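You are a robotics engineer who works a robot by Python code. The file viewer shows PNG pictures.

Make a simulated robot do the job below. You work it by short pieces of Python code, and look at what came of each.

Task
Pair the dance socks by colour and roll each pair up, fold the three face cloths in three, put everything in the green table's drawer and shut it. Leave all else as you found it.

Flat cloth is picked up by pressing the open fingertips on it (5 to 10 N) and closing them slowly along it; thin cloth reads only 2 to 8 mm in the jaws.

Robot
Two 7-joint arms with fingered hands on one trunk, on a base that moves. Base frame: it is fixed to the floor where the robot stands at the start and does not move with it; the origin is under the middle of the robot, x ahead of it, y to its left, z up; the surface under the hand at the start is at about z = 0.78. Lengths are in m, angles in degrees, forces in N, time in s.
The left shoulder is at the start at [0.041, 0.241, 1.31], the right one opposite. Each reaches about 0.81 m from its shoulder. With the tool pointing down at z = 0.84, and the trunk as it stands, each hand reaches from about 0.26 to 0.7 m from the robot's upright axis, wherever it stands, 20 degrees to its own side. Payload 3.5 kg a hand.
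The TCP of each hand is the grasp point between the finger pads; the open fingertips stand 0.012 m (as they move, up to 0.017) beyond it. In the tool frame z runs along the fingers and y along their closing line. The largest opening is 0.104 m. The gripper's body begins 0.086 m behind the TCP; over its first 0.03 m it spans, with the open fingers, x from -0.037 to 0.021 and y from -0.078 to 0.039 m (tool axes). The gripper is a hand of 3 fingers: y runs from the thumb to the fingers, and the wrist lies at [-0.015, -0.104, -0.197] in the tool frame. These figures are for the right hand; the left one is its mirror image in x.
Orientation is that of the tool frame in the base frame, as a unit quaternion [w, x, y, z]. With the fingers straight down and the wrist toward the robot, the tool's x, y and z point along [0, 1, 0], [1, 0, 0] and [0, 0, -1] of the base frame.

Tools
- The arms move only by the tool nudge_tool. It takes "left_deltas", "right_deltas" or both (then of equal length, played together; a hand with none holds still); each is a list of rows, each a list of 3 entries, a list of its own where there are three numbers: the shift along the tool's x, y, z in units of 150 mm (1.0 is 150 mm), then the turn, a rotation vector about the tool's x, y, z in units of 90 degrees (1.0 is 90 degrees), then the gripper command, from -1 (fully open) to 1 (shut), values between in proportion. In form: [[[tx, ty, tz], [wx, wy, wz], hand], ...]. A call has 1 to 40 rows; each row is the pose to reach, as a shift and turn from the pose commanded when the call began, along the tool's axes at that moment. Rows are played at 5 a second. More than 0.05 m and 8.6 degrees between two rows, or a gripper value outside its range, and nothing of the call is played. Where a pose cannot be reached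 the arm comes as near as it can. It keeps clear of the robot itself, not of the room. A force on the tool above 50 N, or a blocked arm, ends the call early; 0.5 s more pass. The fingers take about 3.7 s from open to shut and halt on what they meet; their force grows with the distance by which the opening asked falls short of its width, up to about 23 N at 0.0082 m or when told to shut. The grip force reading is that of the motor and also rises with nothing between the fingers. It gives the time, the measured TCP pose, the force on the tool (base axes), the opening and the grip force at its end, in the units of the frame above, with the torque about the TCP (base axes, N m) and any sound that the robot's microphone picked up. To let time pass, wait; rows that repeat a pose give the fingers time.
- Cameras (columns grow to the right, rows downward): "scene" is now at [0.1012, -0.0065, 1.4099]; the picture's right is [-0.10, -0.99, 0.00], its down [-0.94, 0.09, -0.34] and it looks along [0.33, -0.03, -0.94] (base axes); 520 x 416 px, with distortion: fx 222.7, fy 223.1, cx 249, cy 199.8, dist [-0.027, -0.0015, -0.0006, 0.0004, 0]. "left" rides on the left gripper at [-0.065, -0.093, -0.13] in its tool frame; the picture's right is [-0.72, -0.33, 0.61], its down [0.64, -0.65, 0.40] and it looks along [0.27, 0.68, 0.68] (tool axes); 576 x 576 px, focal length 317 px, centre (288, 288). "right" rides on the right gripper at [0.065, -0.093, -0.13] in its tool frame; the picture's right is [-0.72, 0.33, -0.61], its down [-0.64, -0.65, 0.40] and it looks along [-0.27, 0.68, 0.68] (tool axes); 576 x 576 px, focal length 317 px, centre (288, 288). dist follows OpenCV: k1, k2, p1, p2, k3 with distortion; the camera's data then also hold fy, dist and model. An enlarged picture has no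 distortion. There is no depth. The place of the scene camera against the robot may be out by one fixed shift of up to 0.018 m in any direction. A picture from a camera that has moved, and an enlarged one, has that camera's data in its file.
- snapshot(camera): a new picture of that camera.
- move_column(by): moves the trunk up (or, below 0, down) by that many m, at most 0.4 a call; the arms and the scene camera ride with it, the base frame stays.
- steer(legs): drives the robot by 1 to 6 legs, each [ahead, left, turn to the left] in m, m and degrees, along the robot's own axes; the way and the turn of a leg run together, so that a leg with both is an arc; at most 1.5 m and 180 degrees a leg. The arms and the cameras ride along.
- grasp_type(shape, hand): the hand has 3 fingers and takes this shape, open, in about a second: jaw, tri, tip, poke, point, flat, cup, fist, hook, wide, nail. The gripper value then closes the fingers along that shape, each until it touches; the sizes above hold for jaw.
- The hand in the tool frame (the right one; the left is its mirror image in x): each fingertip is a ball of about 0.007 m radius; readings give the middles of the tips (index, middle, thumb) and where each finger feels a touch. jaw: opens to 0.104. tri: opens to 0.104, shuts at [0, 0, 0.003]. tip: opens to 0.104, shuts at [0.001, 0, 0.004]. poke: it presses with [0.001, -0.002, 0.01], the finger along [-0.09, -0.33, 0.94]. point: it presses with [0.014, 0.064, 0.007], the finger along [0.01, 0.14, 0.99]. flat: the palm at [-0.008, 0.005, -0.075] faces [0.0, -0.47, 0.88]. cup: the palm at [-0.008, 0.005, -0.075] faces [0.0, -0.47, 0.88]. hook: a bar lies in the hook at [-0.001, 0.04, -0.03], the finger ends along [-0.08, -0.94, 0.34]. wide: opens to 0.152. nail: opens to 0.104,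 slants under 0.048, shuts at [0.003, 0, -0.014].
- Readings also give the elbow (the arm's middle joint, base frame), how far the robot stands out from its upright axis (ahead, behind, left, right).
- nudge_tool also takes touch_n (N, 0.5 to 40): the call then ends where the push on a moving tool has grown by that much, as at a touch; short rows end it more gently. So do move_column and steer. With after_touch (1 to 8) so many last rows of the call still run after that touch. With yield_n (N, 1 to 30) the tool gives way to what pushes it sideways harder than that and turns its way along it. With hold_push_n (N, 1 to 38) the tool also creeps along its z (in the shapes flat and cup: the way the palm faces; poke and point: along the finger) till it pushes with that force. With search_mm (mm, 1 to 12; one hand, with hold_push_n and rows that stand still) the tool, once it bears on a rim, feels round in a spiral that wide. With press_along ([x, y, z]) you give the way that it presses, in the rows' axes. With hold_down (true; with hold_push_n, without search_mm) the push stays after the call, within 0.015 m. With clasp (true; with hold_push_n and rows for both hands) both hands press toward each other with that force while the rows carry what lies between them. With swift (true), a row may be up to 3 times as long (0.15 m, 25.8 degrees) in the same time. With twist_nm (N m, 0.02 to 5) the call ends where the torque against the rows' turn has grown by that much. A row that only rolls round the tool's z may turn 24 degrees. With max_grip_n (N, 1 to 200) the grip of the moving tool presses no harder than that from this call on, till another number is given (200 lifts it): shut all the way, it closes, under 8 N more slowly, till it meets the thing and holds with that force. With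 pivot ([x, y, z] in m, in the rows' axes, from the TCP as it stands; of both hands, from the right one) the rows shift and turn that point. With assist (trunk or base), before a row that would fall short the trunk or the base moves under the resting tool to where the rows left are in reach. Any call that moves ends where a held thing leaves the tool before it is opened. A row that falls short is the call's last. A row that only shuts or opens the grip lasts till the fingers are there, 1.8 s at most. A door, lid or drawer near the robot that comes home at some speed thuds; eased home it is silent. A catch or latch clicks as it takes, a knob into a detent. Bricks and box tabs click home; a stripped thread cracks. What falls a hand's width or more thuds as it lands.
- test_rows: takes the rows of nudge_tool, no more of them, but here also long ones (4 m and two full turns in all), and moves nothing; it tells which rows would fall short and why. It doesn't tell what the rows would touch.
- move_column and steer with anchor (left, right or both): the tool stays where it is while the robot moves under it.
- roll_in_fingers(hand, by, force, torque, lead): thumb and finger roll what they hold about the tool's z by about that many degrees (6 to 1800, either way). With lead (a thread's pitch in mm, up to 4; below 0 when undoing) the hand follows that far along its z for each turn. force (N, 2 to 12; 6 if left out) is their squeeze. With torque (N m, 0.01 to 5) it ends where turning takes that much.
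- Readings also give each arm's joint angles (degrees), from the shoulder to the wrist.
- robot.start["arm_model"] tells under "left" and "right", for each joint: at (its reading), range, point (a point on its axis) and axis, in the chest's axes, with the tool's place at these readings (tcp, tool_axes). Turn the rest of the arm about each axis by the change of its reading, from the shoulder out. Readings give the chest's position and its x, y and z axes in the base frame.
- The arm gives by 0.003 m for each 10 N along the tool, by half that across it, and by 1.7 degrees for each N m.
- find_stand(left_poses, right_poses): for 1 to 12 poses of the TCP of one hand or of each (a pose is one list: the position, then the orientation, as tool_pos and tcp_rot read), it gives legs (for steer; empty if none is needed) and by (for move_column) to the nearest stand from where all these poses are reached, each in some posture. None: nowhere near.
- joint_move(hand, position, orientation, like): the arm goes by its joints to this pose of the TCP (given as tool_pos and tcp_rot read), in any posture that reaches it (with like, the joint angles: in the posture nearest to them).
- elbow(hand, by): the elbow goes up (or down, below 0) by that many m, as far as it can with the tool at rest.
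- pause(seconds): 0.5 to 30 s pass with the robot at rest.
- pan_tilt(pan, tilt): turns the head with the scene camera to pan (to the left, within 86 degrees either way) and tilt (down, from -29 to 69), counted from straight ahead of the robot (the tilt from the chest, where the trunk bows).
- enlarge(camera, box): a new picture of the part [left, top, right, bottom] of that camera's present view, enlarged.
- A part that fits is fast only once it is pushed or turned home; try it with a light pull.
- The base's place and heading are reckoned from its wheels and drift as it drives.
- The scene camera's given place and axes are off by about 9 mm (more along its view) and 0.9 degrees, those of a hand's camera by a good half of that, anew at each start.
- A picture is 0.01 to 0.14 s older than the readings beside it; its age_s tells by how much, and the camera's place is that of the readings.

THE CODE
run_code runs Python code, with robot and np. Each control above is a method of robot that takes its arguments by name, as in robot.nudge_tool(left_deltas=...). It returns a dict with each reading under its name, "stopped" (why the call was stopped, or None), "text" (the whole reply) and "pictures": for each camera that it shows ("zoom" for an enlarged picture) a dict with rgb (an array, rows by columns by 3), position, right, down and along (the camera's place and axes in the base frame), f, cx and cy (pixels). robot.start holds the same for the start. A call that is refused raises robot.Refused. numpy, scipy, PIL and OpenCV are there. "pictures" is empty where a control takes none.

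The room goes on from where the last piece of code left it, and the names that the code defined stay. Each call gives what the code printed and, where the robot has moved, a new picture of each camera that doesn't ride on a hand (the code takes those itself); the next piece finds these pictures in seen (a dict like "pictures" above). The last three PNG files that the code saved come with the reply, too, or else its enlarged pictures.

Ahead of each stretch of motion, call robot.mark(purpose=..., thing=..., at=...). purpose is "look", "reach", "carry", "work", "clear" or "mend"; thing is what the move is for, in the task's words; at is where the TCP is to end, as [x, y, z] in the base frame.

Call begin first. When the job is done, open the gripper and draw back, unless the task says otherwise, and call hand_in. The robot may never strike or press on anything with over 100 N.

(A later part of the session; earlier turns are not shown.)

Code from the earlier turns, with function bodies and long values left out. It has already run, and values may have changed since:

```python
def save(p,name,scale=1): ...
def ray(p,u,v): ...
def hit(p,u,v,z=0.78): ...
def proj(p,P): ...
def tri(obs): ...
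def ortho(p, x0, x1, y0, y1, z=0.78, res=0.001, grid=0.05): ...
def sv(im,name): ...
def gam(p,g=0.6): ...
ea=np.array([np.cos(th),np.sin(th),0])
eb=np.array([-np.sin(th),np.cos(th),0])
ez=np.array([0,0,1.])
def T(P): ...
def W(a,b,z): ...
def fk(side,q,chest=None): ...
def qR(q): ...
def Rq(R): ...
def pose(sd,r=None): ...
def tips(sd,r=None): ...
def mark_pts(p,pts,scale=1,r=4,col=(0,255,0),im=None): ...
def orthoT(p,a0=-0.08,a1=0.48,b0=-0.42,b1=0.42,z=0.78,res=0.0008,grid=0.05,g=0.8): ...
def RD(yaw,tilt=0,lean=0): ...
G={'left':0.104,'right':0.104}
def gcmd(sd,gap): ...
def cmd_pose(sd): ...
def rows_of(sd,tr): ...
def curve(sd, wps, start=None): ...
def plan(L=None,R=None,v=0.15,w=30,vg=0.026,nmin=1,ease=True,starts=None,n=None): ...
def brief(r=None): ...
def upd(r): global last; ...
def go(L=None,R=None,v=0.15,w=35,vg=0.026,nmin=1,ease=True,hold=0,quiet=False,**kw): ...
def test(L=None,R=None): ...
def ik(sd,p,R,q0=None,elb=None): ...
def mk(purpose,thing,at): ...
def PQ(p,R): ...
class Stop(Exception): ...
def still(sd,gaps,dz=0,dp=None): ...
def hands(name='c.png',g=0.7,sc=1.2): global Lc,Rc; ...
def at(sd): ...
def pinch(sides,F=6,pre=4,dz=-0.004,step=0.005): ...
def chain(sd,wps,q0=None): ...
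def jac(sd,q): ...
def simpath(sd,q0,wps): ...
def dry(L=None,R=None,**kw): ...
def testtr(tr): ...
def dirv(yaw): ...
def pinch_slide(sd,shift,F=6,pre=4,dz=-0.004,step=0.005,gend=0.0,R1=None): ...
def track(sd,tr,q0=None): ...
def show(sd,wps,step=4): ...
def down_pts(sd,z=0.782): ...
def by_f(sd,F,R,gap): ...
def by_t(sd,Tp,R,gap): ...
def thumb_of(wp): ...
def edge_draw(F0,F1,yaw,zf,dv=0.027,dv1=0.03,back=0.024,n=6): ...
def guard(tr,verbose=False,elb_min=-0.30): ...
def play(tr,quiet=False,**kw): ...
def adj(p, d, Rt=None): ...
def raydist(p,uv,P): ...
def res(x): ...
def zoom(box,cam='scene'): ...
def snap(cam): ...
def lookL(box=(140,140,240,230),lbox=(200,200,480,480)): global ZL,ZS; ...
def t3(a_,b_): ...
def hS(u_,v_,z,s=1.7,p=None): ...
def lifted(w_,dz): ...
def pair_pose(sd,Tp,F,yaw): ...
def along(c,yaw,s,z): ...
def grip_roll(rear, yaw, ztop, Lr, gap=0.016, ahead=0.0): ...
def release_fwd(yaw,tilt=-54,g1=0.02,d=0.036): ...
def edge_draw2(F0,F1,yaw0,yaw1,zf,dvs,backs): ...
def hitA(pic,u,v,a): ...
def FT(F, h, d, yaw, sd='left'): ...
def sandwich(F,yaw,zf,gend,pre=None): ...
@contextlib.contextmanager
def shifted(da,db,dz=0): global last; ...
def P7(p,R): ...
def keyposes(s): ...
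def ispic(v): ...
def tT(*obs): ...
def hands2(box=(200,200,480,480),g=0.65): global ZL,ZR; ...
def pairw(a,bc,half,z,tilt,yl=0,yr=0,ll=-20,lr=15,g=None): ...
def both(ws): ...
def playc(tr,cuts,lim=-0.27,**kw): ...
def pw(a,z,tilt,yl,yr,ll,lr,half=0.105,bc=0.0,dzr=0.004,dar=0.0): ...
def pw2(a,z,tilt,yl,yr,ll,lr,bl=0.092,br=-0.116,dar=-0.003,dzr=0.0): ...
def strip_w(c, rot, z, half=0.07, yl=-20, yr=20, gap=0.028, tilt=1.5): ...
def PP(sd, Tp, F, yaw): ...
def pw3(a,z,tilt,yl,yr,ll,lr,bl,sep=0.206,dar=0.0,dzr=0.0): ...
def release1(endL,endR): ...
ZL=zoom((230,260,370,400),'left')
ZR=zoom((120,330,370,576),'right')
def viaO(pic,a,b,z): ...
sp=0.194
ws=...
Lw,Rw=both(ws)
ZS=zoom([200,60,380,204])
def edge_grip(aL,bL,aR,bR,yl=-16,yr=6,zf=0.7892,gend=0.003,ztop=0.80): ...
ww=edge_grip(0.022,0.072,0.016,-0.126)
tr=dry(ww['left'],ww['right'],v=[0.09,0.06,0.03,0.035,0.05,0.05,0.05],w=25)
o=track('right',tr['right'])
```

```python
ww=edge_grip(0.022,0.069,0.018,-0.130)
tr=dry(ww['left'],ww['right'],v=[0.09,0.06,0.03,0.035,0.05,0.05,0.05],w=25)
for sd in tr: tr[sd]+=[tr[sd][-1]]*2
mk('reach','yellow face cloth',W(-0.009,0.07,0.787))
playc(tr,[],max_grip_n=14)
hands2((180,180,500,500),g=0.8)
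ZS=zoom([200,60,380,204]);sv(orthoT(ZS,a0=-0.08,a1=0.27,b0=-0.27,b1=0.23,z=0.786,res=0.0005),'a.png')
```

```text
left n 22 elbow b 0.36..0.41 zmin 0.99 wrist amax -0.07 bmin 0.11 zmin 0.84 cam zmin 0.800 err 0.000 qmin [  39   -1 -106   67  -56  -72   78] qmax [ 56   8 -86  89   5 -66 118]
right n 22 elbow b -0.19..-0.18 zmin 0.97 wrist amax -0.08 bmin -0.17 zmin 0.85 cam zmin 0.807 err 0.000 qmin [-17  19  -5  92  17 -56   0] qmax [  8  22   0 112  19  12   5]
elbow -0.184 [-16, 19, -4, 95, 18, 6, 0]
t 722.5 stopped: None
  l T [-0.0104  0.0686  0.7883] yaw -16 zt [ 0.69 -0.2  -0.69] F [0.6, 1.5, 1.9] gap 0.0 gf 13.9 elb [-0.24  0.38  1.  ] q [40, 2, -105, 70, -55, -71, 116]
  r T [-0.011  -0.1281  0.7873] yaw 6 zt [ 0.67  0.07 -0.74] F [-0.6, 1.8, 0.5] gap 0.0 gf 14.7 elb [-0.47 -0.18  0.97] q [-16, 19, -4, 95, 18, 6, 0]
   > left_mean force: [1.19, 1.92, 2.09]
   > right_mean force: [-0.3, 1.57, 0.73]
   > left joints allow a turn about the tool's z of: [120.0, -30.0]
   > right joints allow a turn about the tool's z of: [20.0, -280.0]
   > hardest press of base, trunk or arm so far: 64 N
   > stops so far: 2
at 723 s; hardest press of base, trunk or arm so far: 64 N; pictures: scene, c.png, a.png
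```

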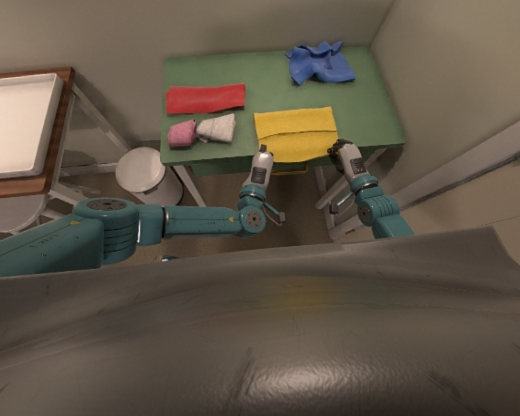

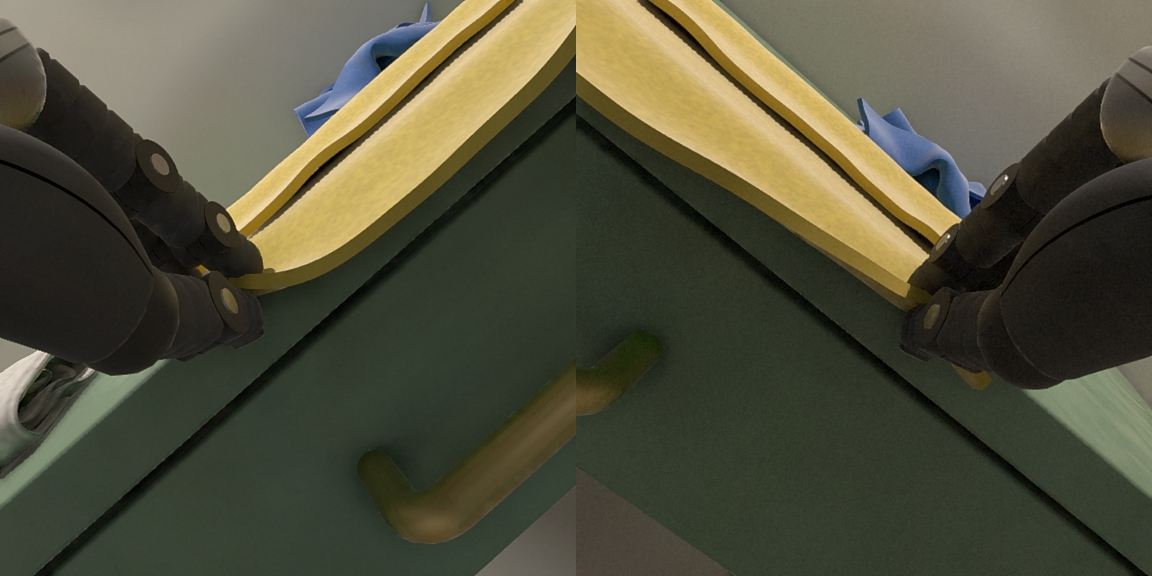

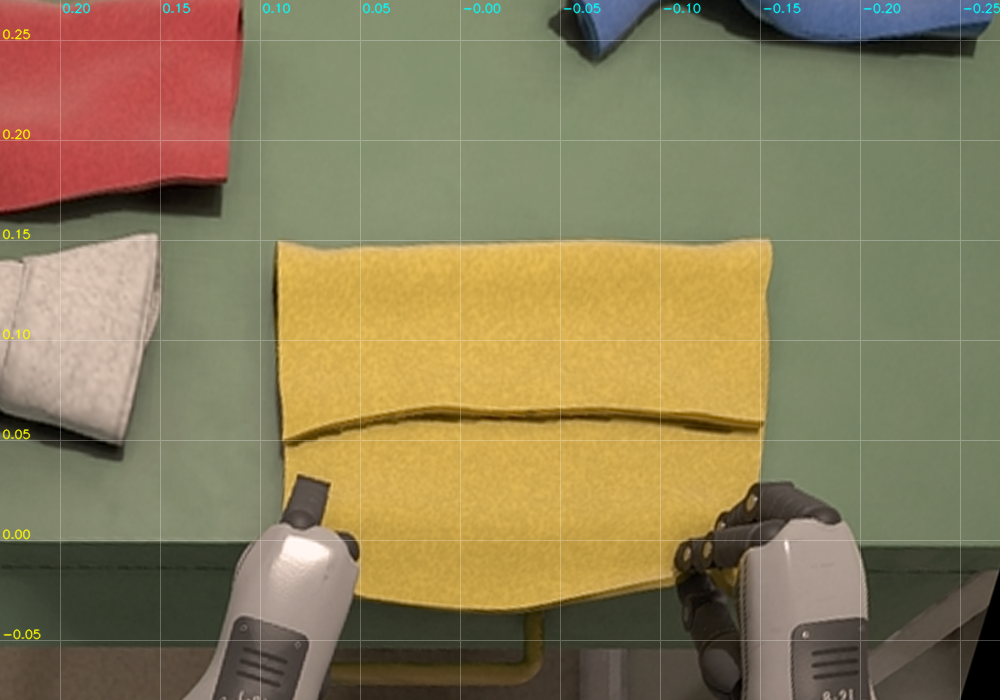

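```python
sp=0.197
ws=[pw3(-0.004,0.814,36,-16,6,0,0,0.069,sp),pw3(0.02,0.842,26,-14,6,0,0,0.069,sp),pw3(0.06,0.855,14,-11,5,-4,2,0.069,sp),pw3(0.097,0.839,0,-7,3,-8,4,0.069,sp),pw3(0.116,0.814,-9,-5,2,-12,5,0.069,sp)]
Lw,Rw=both(ws)
tr=dry(Lw,Rw,v=0.07,w=24);testtr(tr)
mk('work','yellow face cloth',W(0.116,0.069,0.814))
playc(tr,[4],lim=-0.24)
hands2((130,130,576,576),g=0.8)
ZS=zoom([200,60,380,204]);sv(orthoT(ZS,a0=-0.08,a1=0.27,b0=-0.27,b1=0.23,z=0.792,res=0.0005),'a.png')
```

```text
left n 15 elbow b 0.31..0.40 zmin 1.00 wrist amax 0.05 bmin 0.12 zmin 0.86 cam zmin 0.823 err 0.000 qmin [  41  -12 -104   36  -52  -71   53] qmax [ 63   6 -74  88  38 -49 113]
right n 15 elbow b -0.19..-0.17 zmin 0.97 wrist amax 0.04 bmin -0.16 zmin 0.87 cam zmin 0.831 err 0.000 qmin [-16  17  -9  72  17 -70  -1] qmax [ 34  21   1 112  23   3   5]
every row is in reach
elbow -0.183 [-14, 19, 0, 109, 18, -21, 0]
elbow -0.171 [34, 18, -10, 72, 24, -70, 3]
t 726.5 stopped: None
  l T [0.1166 0.0701 0.8143] yaw -3 zt [-0.17 -0.2  -0.97] F [1.1, -0.8, 1.5] gap 0.0 gf 13.6 elb [-0.14  0.31  1.11] q [66, -11, -83, 36, 46, -47, 56]
  r T [ 0.116  -0.1272  0.8138] yaw 1 zt [-0.16  0.08 -0.98] F [0.4, 1.0, -0.1] gap 0.0 gf 14.1 elb [-0.23 -0.17  1.01] q [34, 18, -10, 72, 24, -70, 3]
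   > left joints allow a turn about the tool's z of: [20.0, -20.0]
   > right joints allow a turn about the tool's z of: [90.0, -50.0]
   > hardest press of base, trunk or arm so far: 64 N
   > stops so far: 2
at 727 s; hardest press of base, trunk or arm so far: 64 N; pictures: scene, c.png, a.png
```

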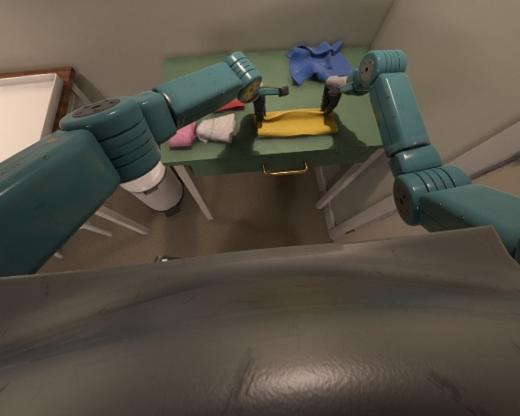

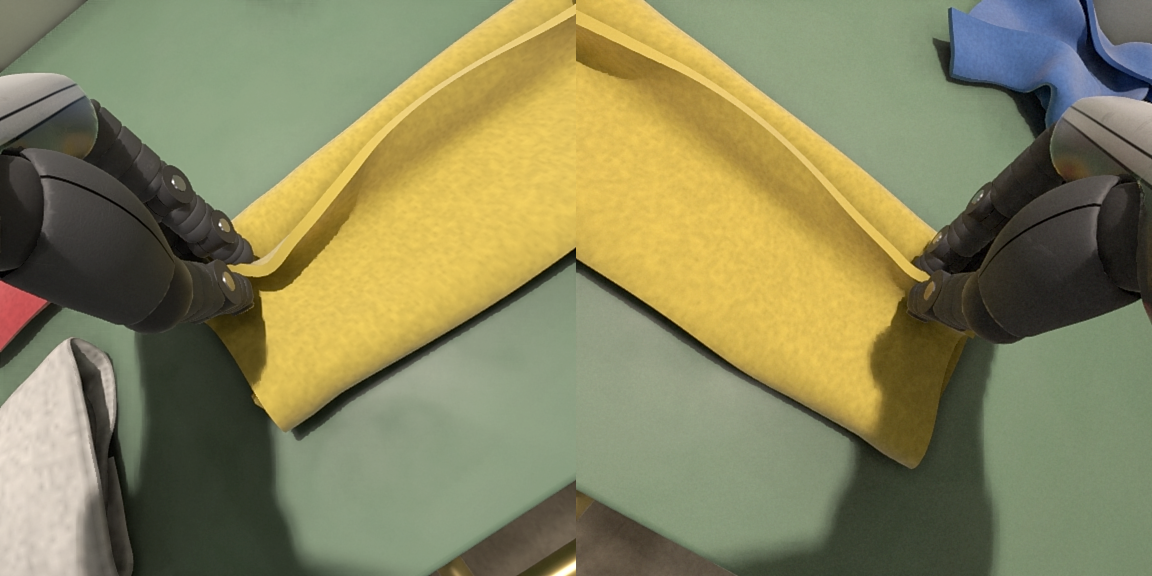

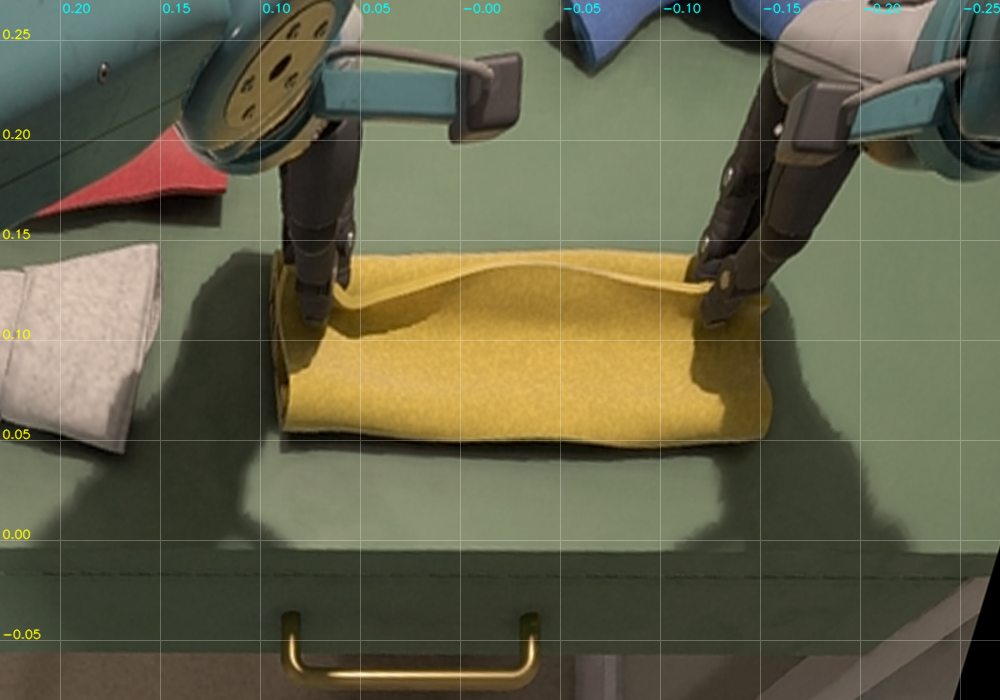

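```python
ww={}
for sd,s in (('left',1),('right',-1)):
    Tp=tips(sd)[2];y=-7 if s>0 else 4
    ww[sd]=[by_t(sd,Tp+0.001*ea-0.003*ez,RD(y,-3,-s*8),0.014),by_t(sd,Tp+0.001*ea-0.004*ez,RD(y,6,-s*6),0.030),by_t(sd,Tp-0.004*ea+0.014*ez,RD(y,6,-s*4),0.030)]
mk('clear','yellow face cloth',W(0.125,0.069,0.83))
tr=dry(ww['left'],ww['right'],v=0.05,w=25);testtr(tr)
play(tr,max_grip_n=200)
hands2((130,130,576,576),g=0.8)
ZS=zoom([200,60,380,204]);sv(orthoT(ZS,a0=-0.08,a1=0.27,b0=-0.27,b1=0.23,z=0.792,res=0.0005),'a.png')
```

```text
left n 9 elbow b 0.31..0.33 zmin 1.10 wrist amax 0.05 bmin 0.11 zmin 1.00 cam zmin 0.940 err 0.000 qmin [ 64 -11 -91  37  23 -52  57] qmax [ 66  -7 -84  51  45 -45  76]
right n 9 elbow b -0.18..-0.17 zmin 0.99 wrist amax 0.04 bmin -0.17 zmin 1.00 cam zmin 0.940 err 0.000 qmin [ 25  18  -9  72  23 -69  -2] qmax [ 33  18  -7  83  28 -54   3]
every row is in reach
t 729.0 stopped: None
  l T [0.125  0.0676 0.8303] yaw -7 zt [ 0.1  -0.08 -0.99] F [1.1, 0.9, 0.9] gap 0.0296 gf 0.0 elb [-0.14  0.33  1.1 ] q [65, -7, -90, 51, 22, -52, 76]
  r T [ 0.1262 -0.1276  0.8301] yaw 4 zt [ 0.1   0.08 -0.99] F [-0.2, 0.5, -0.3] gap 0.0292 gf 0.0 elb [-0.27 -0.18  0.99] q [25, 18, -7, 83, 23, -58, 1]
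   > left joints allow a turn about the tool's z of: [30.0, -30.0]
   > right joints allow a turn about the tool's z of: [120.0, -70.0]
   > hardest press of base, trunk or arm so far: 64 N
   > stops so far: 2
at 729 s; hardest press of base, trunk or arm so far: 64 N; pictures: scene, c.png, a.png
```

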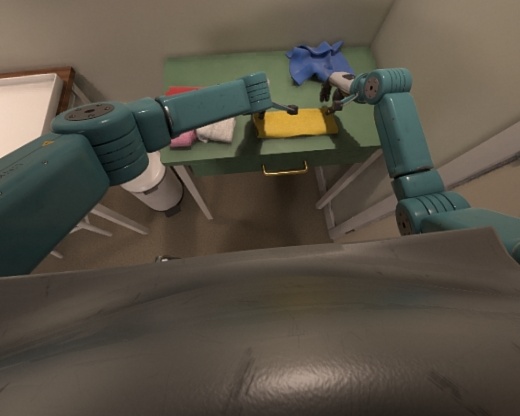

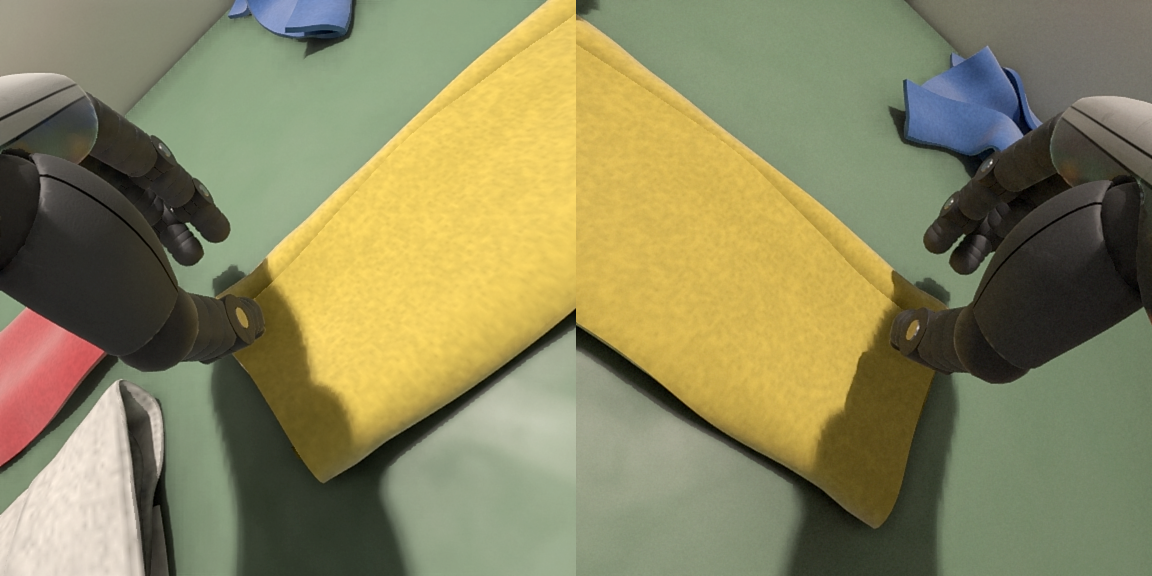

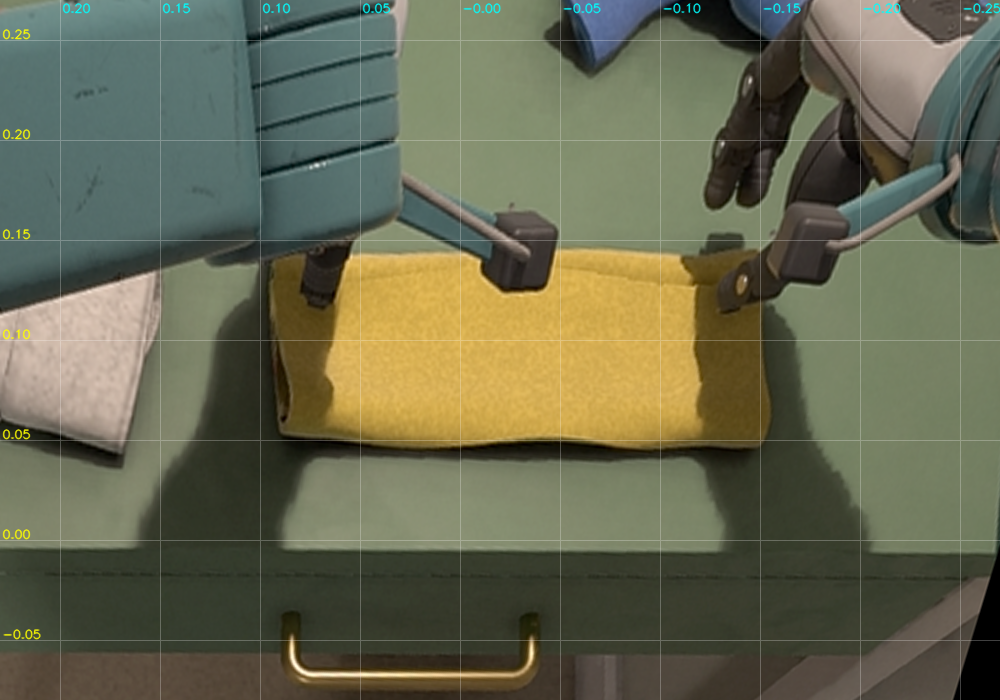

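```python
Lw=[(W(0.10,0.10,0.86),RD(-12,10),0.028),(W(0.06,0.15,0.885),RD(-20,14),0.024)]
Rw=[(W(0.106,-0.085,0.835),RD(-3,3),0.024),(W(0.097,-0.05,0.812),RD(-8,1.5),0.022)]
tr0=dry(Lw,Rw,v=0.09)
st={'right':(W(0.097,-0.05,0.80),RD(-8,1.5),0.022)}
tr1=plan(None,[(W(0.097,-0.07,0.80),RD(-8,1.5),None),(W(0.095,-0.272,0.80),RD(-8,1.5),None)],v=0.09,starts=st)
tra={'right':tr0['right']+tr1['right']}
o=track('right',tra['right']);print(np.array([np.r_[x[1],x[0]] for x in o])[::3].round(2).tolist())
guard(tra,True);testtr(tra)
```

```text
left n 8 elbow b 0.34..0.48 zmin 1.10 wrist amax -0.00 bmin 0.12 zmin 1.02 cam zmin 0.958 err 0.000 qmin [ 66  -5 -95  56  11 -62  77] qmax [ 68  21 -91  99  21 -54  79]
right n 8 elbow b -0.17..-0.11 zmin 0.97 wrist amax 0.00 bmin -0.15 zmin 1.01 cam zmin 0.940 err 0.000 qmin [ 22   5 -12  85  -5 -69   4] qmax [ 24  17  -7  91  20 -60  22]
[[-0.28, -0.17, 0.99, 24.3, 17.16, -7.1, 85.2, 19.65, -59.61, 3.81], [-0.28, -0.13, 0.97, 22.83, 10.29, -10.37, 91.21, 3.2, -67.96, 15.36], [-0.28, -0.11, 0.97, 22.01, 5.91, -12.17, 89.25, -4.08, -67.88, 21.08], [-0.29, -0.12, 0.97, 21.25, 7.89, -10.71, 86.75, -2.12, -64.49, 20.34], [-0.29, -0.15, 0.97, 20.76, 13.32, -7.25, 86.27, 4.81, -62.77, 16.17], [-0.29, -0.18, 0.98, 20.72, 18.61, -4.05, 83.96, 11.94, -60.47, 11.63], [-0.29, -0.21, 0.99, 21.29, 23.65, -1.3, 79.76, 19.27, -57.68, 6.32], [-0.29, -0.22, 1.0, 22.39, 27.53, 0.5, 74.8, 25.47, -55.16, 1.09]]
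right n 22 elbow b -0.22..-0.11 zmin 0.97 wrist amax 0.00 bmin -0.27 zmin 0.99 cam zmin 0.928 err 0.000 qmin [ 21   5 -12  75  -5 -69   1] qmax [ 24  28   0  91  25 -55  22]
every row is in reach
at 729 s; hardest press of base, trunk or arm so far: 64 N; pictures: scene
```

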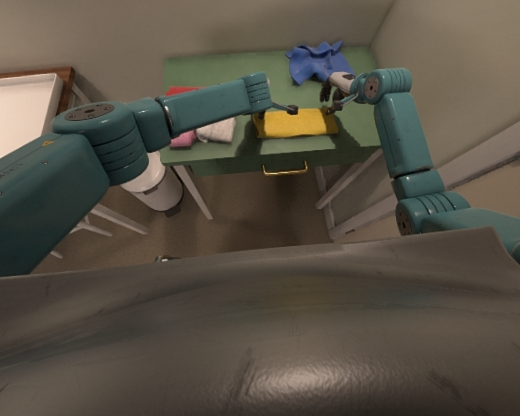

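```python
mk('reach','yellow face cloth',W(0.097,-0.05,0.8))
play(tr0,quiet=True)
go(R=[(W(0.097,-0.05,0.801),None,None)],v=0.035,quiet=True)
tr={'right':[(W(0.097,-0.05,0.797),RD(-8,1.5),0.022)]*2+[(p-0.003*ez,R,g) for p,R,g in tr1['right']]}
o=track('right',tr['right']);print(min(x[1][1] for x in o))
if min(x[1][1] for x in o)<-0.27: raise Stop('elbow')
mk('carry','yellow face cloth',W(0.095,-0.272,0.798))
play(tr,hold_push_n=3.5)
ZS=zoom([170,30,440,200]);sv(orthoT(ZS,res=0.0008),'a.png')
save(gam(snap('right'),0.8),'c.png',1.2)
```

```text
-0.25308384010724844
t 735.7 stopped: None
  l T [0.0593 0.1495 0.8856] yaw -20 zt [ 0.22 -0.08 -0.97] F [0.4, 0.3, 0.6] gap 0.0248 gf 0.1 elb [-0.14  0.48  1.12] q [68, 21, -95, 99, 12, -61, 79]
  r T [ 0.0952 -0.2703  0.801 ] yaw -8 zt [ 0.03 -0.   -1.  ] F [0.3, 2.0, 3.4] gap 0.0218 gf 0.0 elb [-0.29 -0.25  1.02] q [23, 34, -10, 75, 30, -52, 9]
   > right joints allow a turn about the tool's z of: [100.0, -60.0]
   > hardest press of base, trunk or arm so far: 64 N
   > stops so far: 2
at 736 s; hardest press of base, trunk or arm so far: 64 N; pictures: scene, a.png, c.png
```

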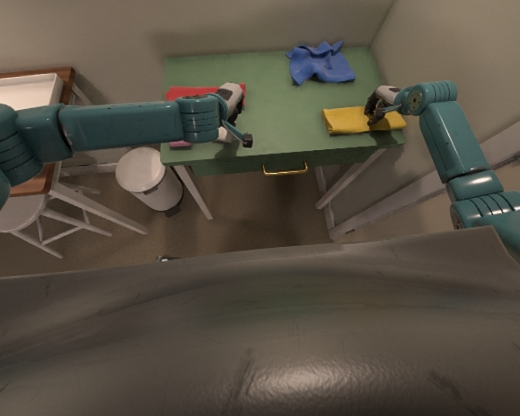

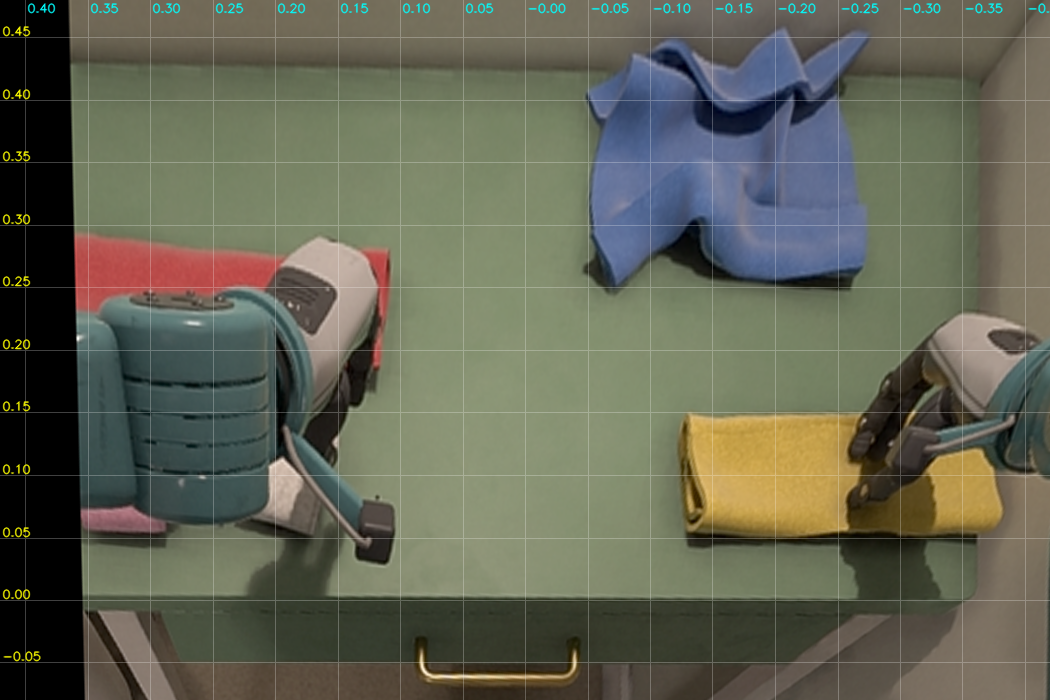

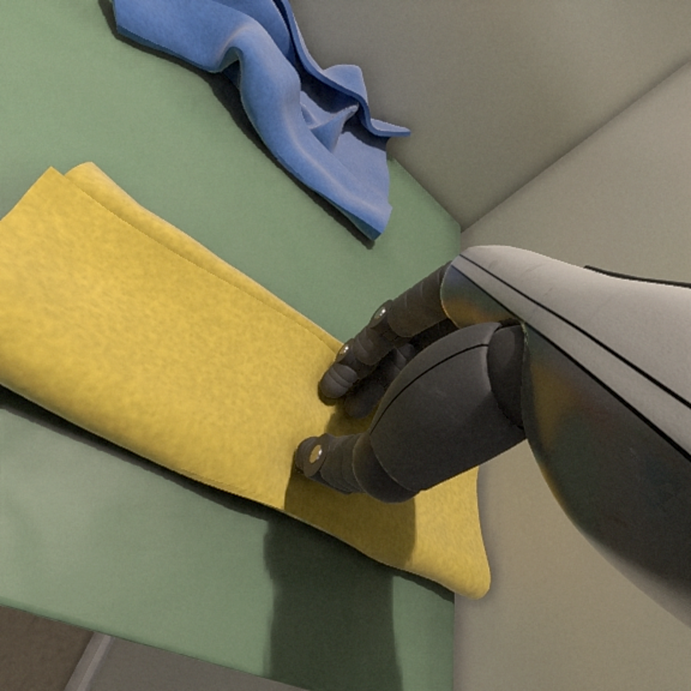

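```python
brief()
ZB=zoom([280,32,364,99]);save(gam(ZB,0.6),'a.png',2.0)
sv(orthoT(ZB,a0=0.2,a1=0.47,b0=-0.31,b1=-0.01,z=0.79,res=0.0003,g=0.6),'b.png')
ZR=zoom((70,0,360,220),'right');save(gam(ZR,0.6),'c.png',1.5)
```

```text
t 735.7 stopped: None
  l T [0.0593 0.1495 0.8856] yaw -20 zt [ 0.22 -0.08 -0.97] F [0.4, 0.3, 0.6] gap 0.0248 gf 0.1 elb [-0.14  0.48  1.12] q [68, 21, -95, 99, 12, -61, 79]
  r T [ 0.0952 -0.2703  0.801 ] yaw -8 zt [ 0.03 -0.   -1.  ] F [0.3, 2.0, 3.4] gap 0.0218 gf 0.0 elb [-0.29 -0.25  1.02] q [23, 34, -10, 75, 30, -52, 9]
   > right joints allow a turn about the tool's z of: [100.0, -60.0]
   > hardest press of base, trunk or arm so far: 64 N
   > stops so far: 2
at 736 s; hardest press of base, trunk or arm so far: 64 N; pictures: a.png, b.png, c.png
```

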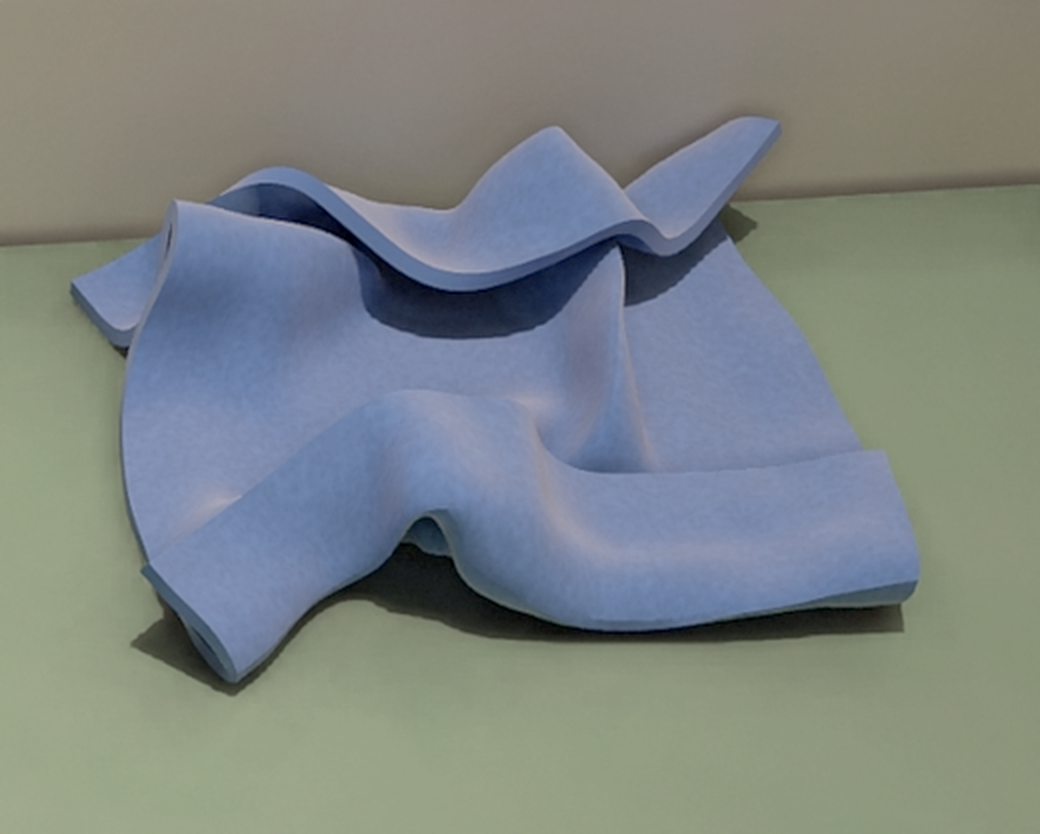

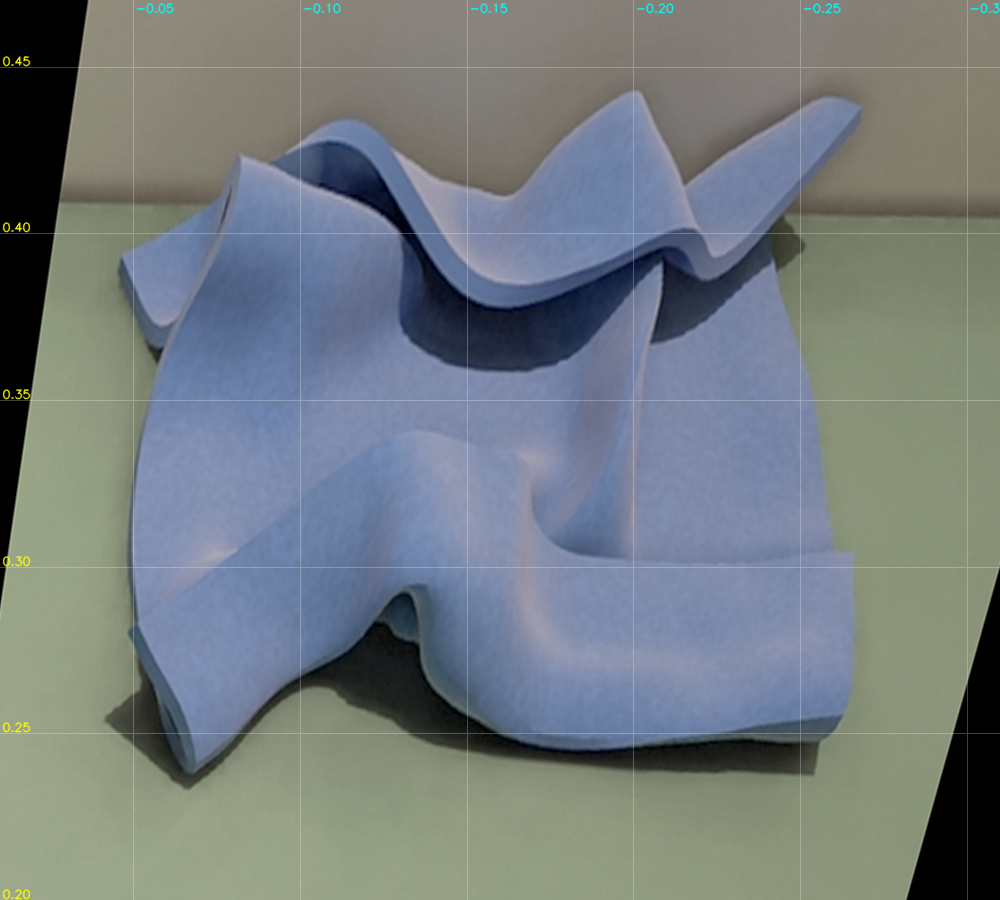

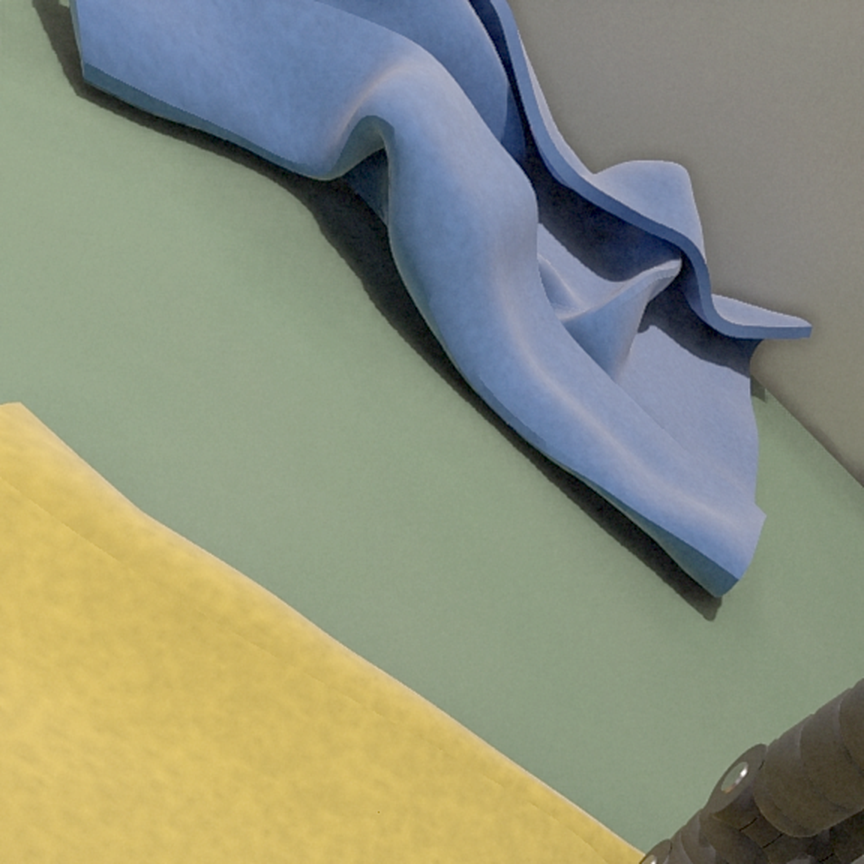

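```python
pr,Rr_=pose('right')
Rw=[(pr+0.03*ez,None,0.022),(W(0.15,-0.22,0.865),RD(-9,14),0.012),(W(0.205,-0.16,0.875),RD(-10,26),0.004)]
Lw=[(W(0.06,0.15,0.885),None,None),(W(0.085,0.18,0.87),RD(-16,7),0.024),(W(0.108,0.205,0.855),RD(-12,2),0.024)]
tr=dry(Lw,Rw,v=[0.07,0.12,0.12]);testtr(tr)
mk('reach','blue face cloth',W(0.352,-0.155,0.795))
playc(tr,[])
r=upd(robot.steer(legs=[[0.12,0.0,0]]));brief();print(r['robot x, y, heading'],r['stands out'])
hands()
ZS=zoom([150,60,430,230]);sv(orthoT(ZS,res=0.0008),'a.png')
```

```text
left n 11 elbow b 0.47..0.48 zmin 1.11 wrist amax 0.00 bmin 0.21 zmin 1.05 cam zmin 0.982 err 0.000 qmin [ 68  20 -95  82  12 -61  70] qmax [ 72  21 -94  99  31 -56  79]
right n 11 elbow b -0.26..-0.16 zmin 1.00 wrist amax 0.02 bmin -0.27 zmin 1.00 cam zmin 0.934 err 0.000 qmin [ 22  16 -11  76  -4 -57  10] qmax [ 29  36  -8  84  30 -38  26]
every row is in reach
elbow -0.166 [29, 17, -10, 76, -4, -38, 26]
t 738.4 stopped: None
  l T [0.1085 0.2049 0.8549] yaw -12 zt [ 0.03 -0.01 -1.  ] F [-0.6, 0.3, 1.4] gap 0.0248 gf 0.1 elb [-0.13  0.47  1.13] q [72, 20, -94, 82, 31, -56, 70]
  r T [ 0.2052 -0.1613  0.8742] yaw -10 zt [ 0.43 -0.07 -0.9 ] F [-0.1, 0.6, -0.4] gap 0.0084 gf 14.9 elb [-0.25 -0.17  1.  ] q [29, 17, -10, 76, -4, -38, 26]
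   > left joints allow a turn about the tool's z of: [30.0, -90.0]
   > right joints allow a turn about the tool's z of: [100.0, -40.0]
   > hardest press of base, trunk or arm so far: 64 N
   > stops so far: 2
t 740.0 stopped: None
  l T [0.2307 0.204  0.8545] yaw -12 zt [ 0.03 -0.01 -1.  ] F [-0.1, 0.3, 0.6] gap 0.0248 gf 0.1 elb [-0.01  0.47  1.13] q [72, 20, -94, 82, 31, -56, 70]
  r T [ 0.3267 -0.1625  0.8736] yaw -10 zt [ 0.43 -0.07 -0.9 ] F [-0.5, 1.2, -0.1] gap 0.0048 gf 0.1 elb [-0.13 -0.17  1.  ] q [29, 17, -10, 76, -3, -38, 26]
   > hardest press of base, trunk or arm so far: 64 N
   > stops so far: 2
[-0.0152, 0.1473, -10.1] [0.69, 0.24, 0.38, 0.38]
at 740 s; hardest press of base, trunk or arm so far: 64 N; pictures: scene, c.png, a.png
```

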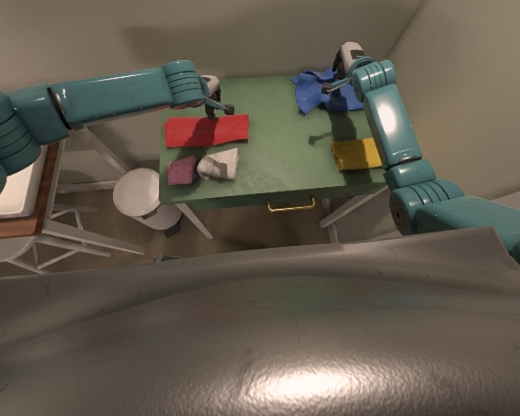

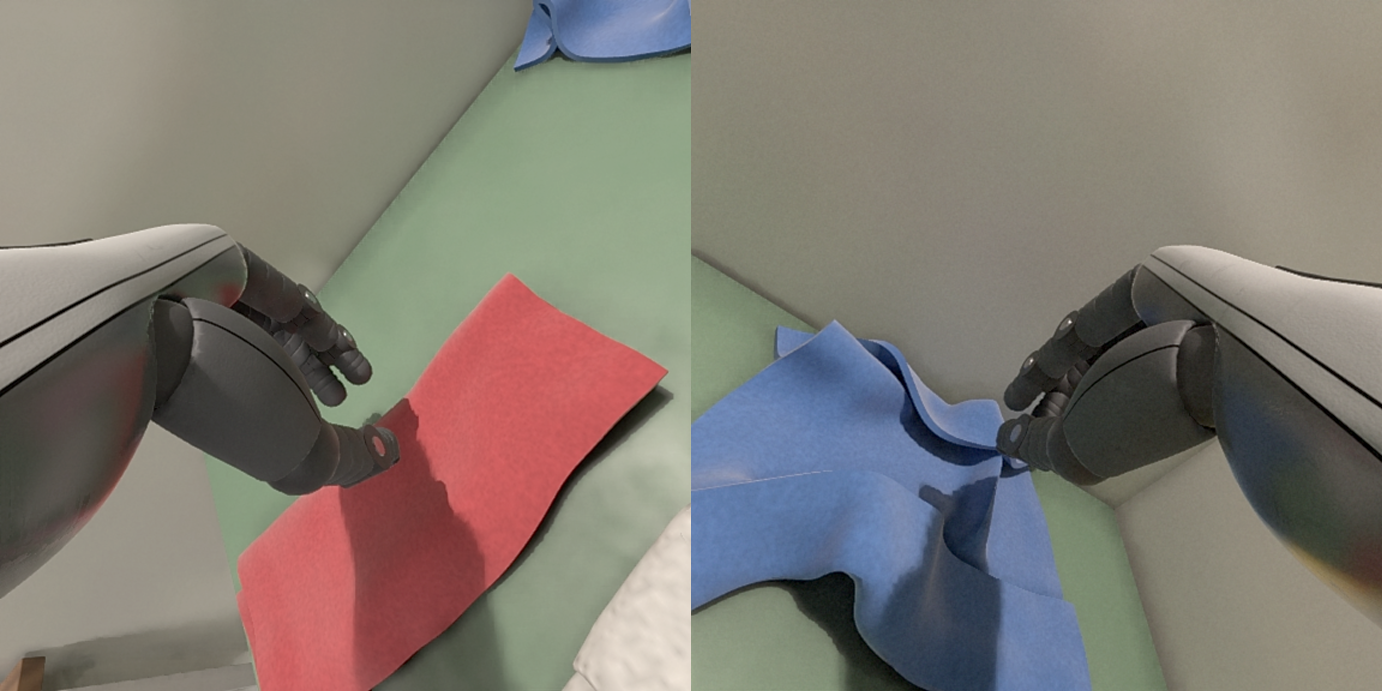

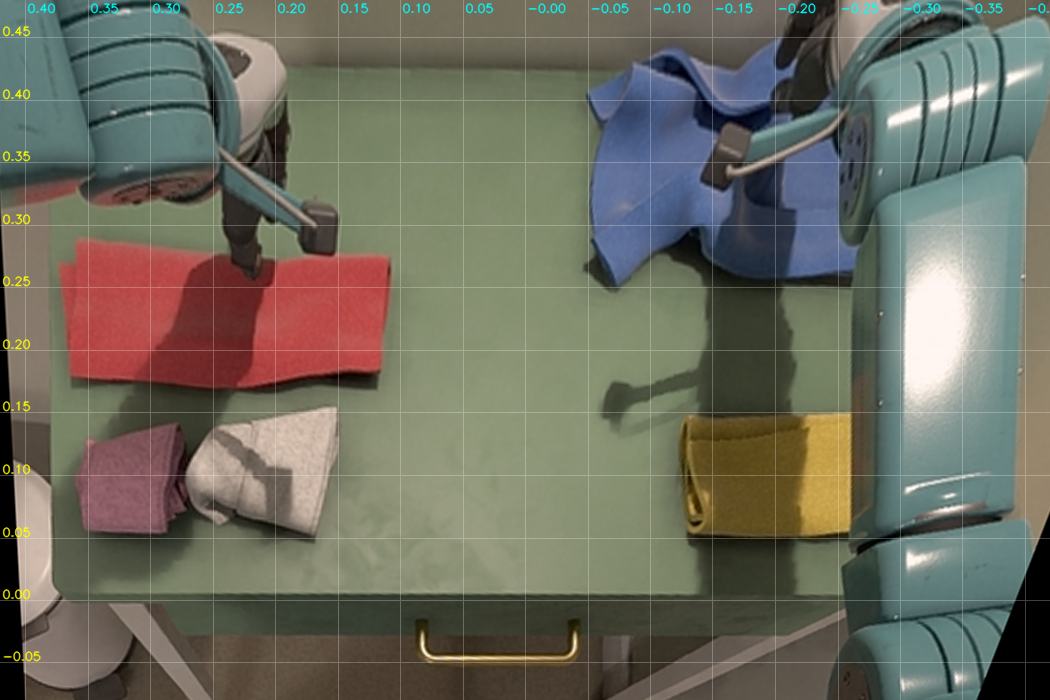

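```python
PR=snap('right');print(T(hit(PR,(890-691)/1.2,450/1.2,0.784)).round(3))
Rb=RD(-10,26)
Lw=[(W(0.224,0.205,0.825),RD(-12,1.5),0.024),(W(0.222,0.205,0.801),RD(-12,1.5),0.024)]
Rw=[by_t('right',W(0.343,-0.150,0.83),Rb,0.005),by_t('right',W(0.343,-0.148,0.7935),Rb,0.005)]
Rw=[(p,R,None) for p,R,g in Rw]
tr=dry(Lw,Rw,v=[0.09,0.045]);testtr(tr)
playc(tr,[])
save(gam(snap('right'),0.7),'c.png',1.2)
```

```text
[ 0.361 -0.139  0.784]
left n 8 elbow b 0.46..0.47 zmin 1.10 wrist amax 0.12 bmin 0.24 zmin 1.00 cam zmin 0.929 err 0.000 qmin [ 66  18 -96  76  27 -55  70] qmax [ 71  20 -95  82  31 -51  72]
right n 8 elbow b -0.16..-0.13 zmin 1.00 wrist amax 0.17 bmin -0.14 zmin 0.93 cam zmin 0.877 err 0.000 qmin [ 31   9 -10  50 -16 -36  26] qmax [ 36  16  -7  73  -5 -20  31]
every row is in reach
elbow -0.128 [36, 9, -7, 51, -15, -20, 30]
t 742.6 stopped: None
  l T [0.2222 0.2053 0.8021] yaw -12 zt [ 0.03 -0.01 -1.  ] F [1.0, 0.6, 3.6] gap 0.0223 gf 0.0 elb [-0.02  0.46  1.1 ] q [66, 18, -95, 76, 26, -51, 71]
  r T [ 0.3501 -0.1493  0.8009] yaw -10 zt [ 0.43 -0.07 -0.9 ] F [0.5, 0.8, -0.6] gap 0.0048 gf 0.0 elb [-0.1  -0.13  1.01] q [36, 9, -7, 51, -15, -20, 30]
   > left joints allow a turn about the tool's z of: [30.0, -80.0]
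   > right joints allow a turn about the tool's z of: [60.0, -20.0]
   > hardest press of base, trunk or arm so far: 64 N
   > stops so far: 2
at 743 s; hardest press of base, trunk or arm so far: 64 N; pictures: scene, c.png
```

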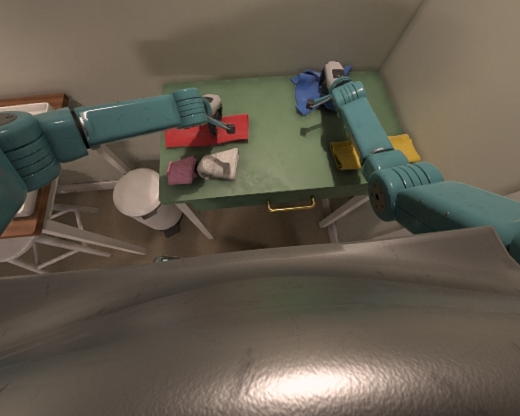

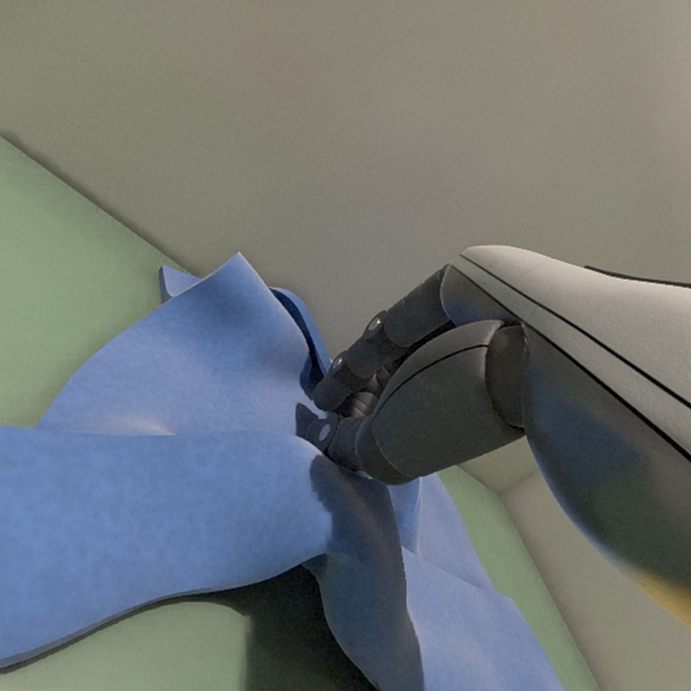

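```python
pl,Rl_=cmd_pose('left');pr,Rr_=pose('right');pr=pr-0.003*ez
Lw=[(pl+0.018*eb,Rl_,None),(pl+0.036*eb,Rl_,None)]
Rw=[(pr+0.06*eb-0.014*ea,Rr_,None),(pr+0.125*eb-0.045*ea,Rr_,None)]
tr=plan(Lw,Rw,v=0.08,starts={'left':(pl,Rl_,G['left']),'right':(pr,Rr_,G['right'])})
tr['left']=[(pl,Rl_,G['left'])]*3+tr['left'];tr['right']=[(pr,Rr_,G['right'])]*3+tr['right']
guard(tr,True);testtr(tr)
mk('carry','blue face cloth',W(0.305,-0.025,0.797))
play(tr,hold_push_n=3.5)
hands()
ZS=zoom([150,60,430,230]);sv(orthoT(ZS,res=0.0008),'a.png')
print([T(x).round(4) for x in tips('right')])
```

```text
left n 13 elbow b 0.46..0.49 zmin 1.10 wrist amax 0.12 bmin 0.24 zmin 1.00 cam zmin 0.929 err 0.000 qmin [ 66  18 -95  76  26 -51  70] qmax [ 66  24 -95  79  26 -49  71]
right n 13 elbow b -0.13..-0.04 zmin 0.98 wrist amax 0.17 bmin -0.13 zmin 0.93 cam zmin 0.874 err 0.000 qmin [ 25  -8  -7  50 -39 -27  31] qmax [ 36   9  -3  66 -16 -19  36]
every row is in reach
t 745.7 stopped: None
  l T [0.2217 0.241  0.8015] yaw -12 zt [ 0.03 -0.01 -1.  ] F [-0.3, -0.9, 3.9] gap 0.0231 gf 0.1 elb [-0.03  0.49  1.1 ] q [65, 24, -94, 79, 26, -49, 70]
  r T [ 0.3151 -0.026   0.7948] yaw -10 zt [ 0.45 -0.07 -0.89] F [1.5, -2.9, 13.0] gap 0.0061 gf 0.2 elb [-0.14 -0.03  0.98] q [27, -10, 1, 61, -42, -23, 37]
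   > left joints allow a turn about the tool's z of: [30.0, -90.0]
   > right joints allow a turn about the tool's z of: [0.0, -50.0]
   > hardest press of base, trunk or arm so far: 64 N
   > stops so far: 2
[array([ 0.3261, -0.0219,  0.7957]), array([ 0.3226, -0.0382,  0.7957]), array([ 0.3104, -0.025 ,  0.7907])]
at 746 s; hardest press of base, trunk or arm so far: 64 N; pictures: scene, c.png, a.png
```

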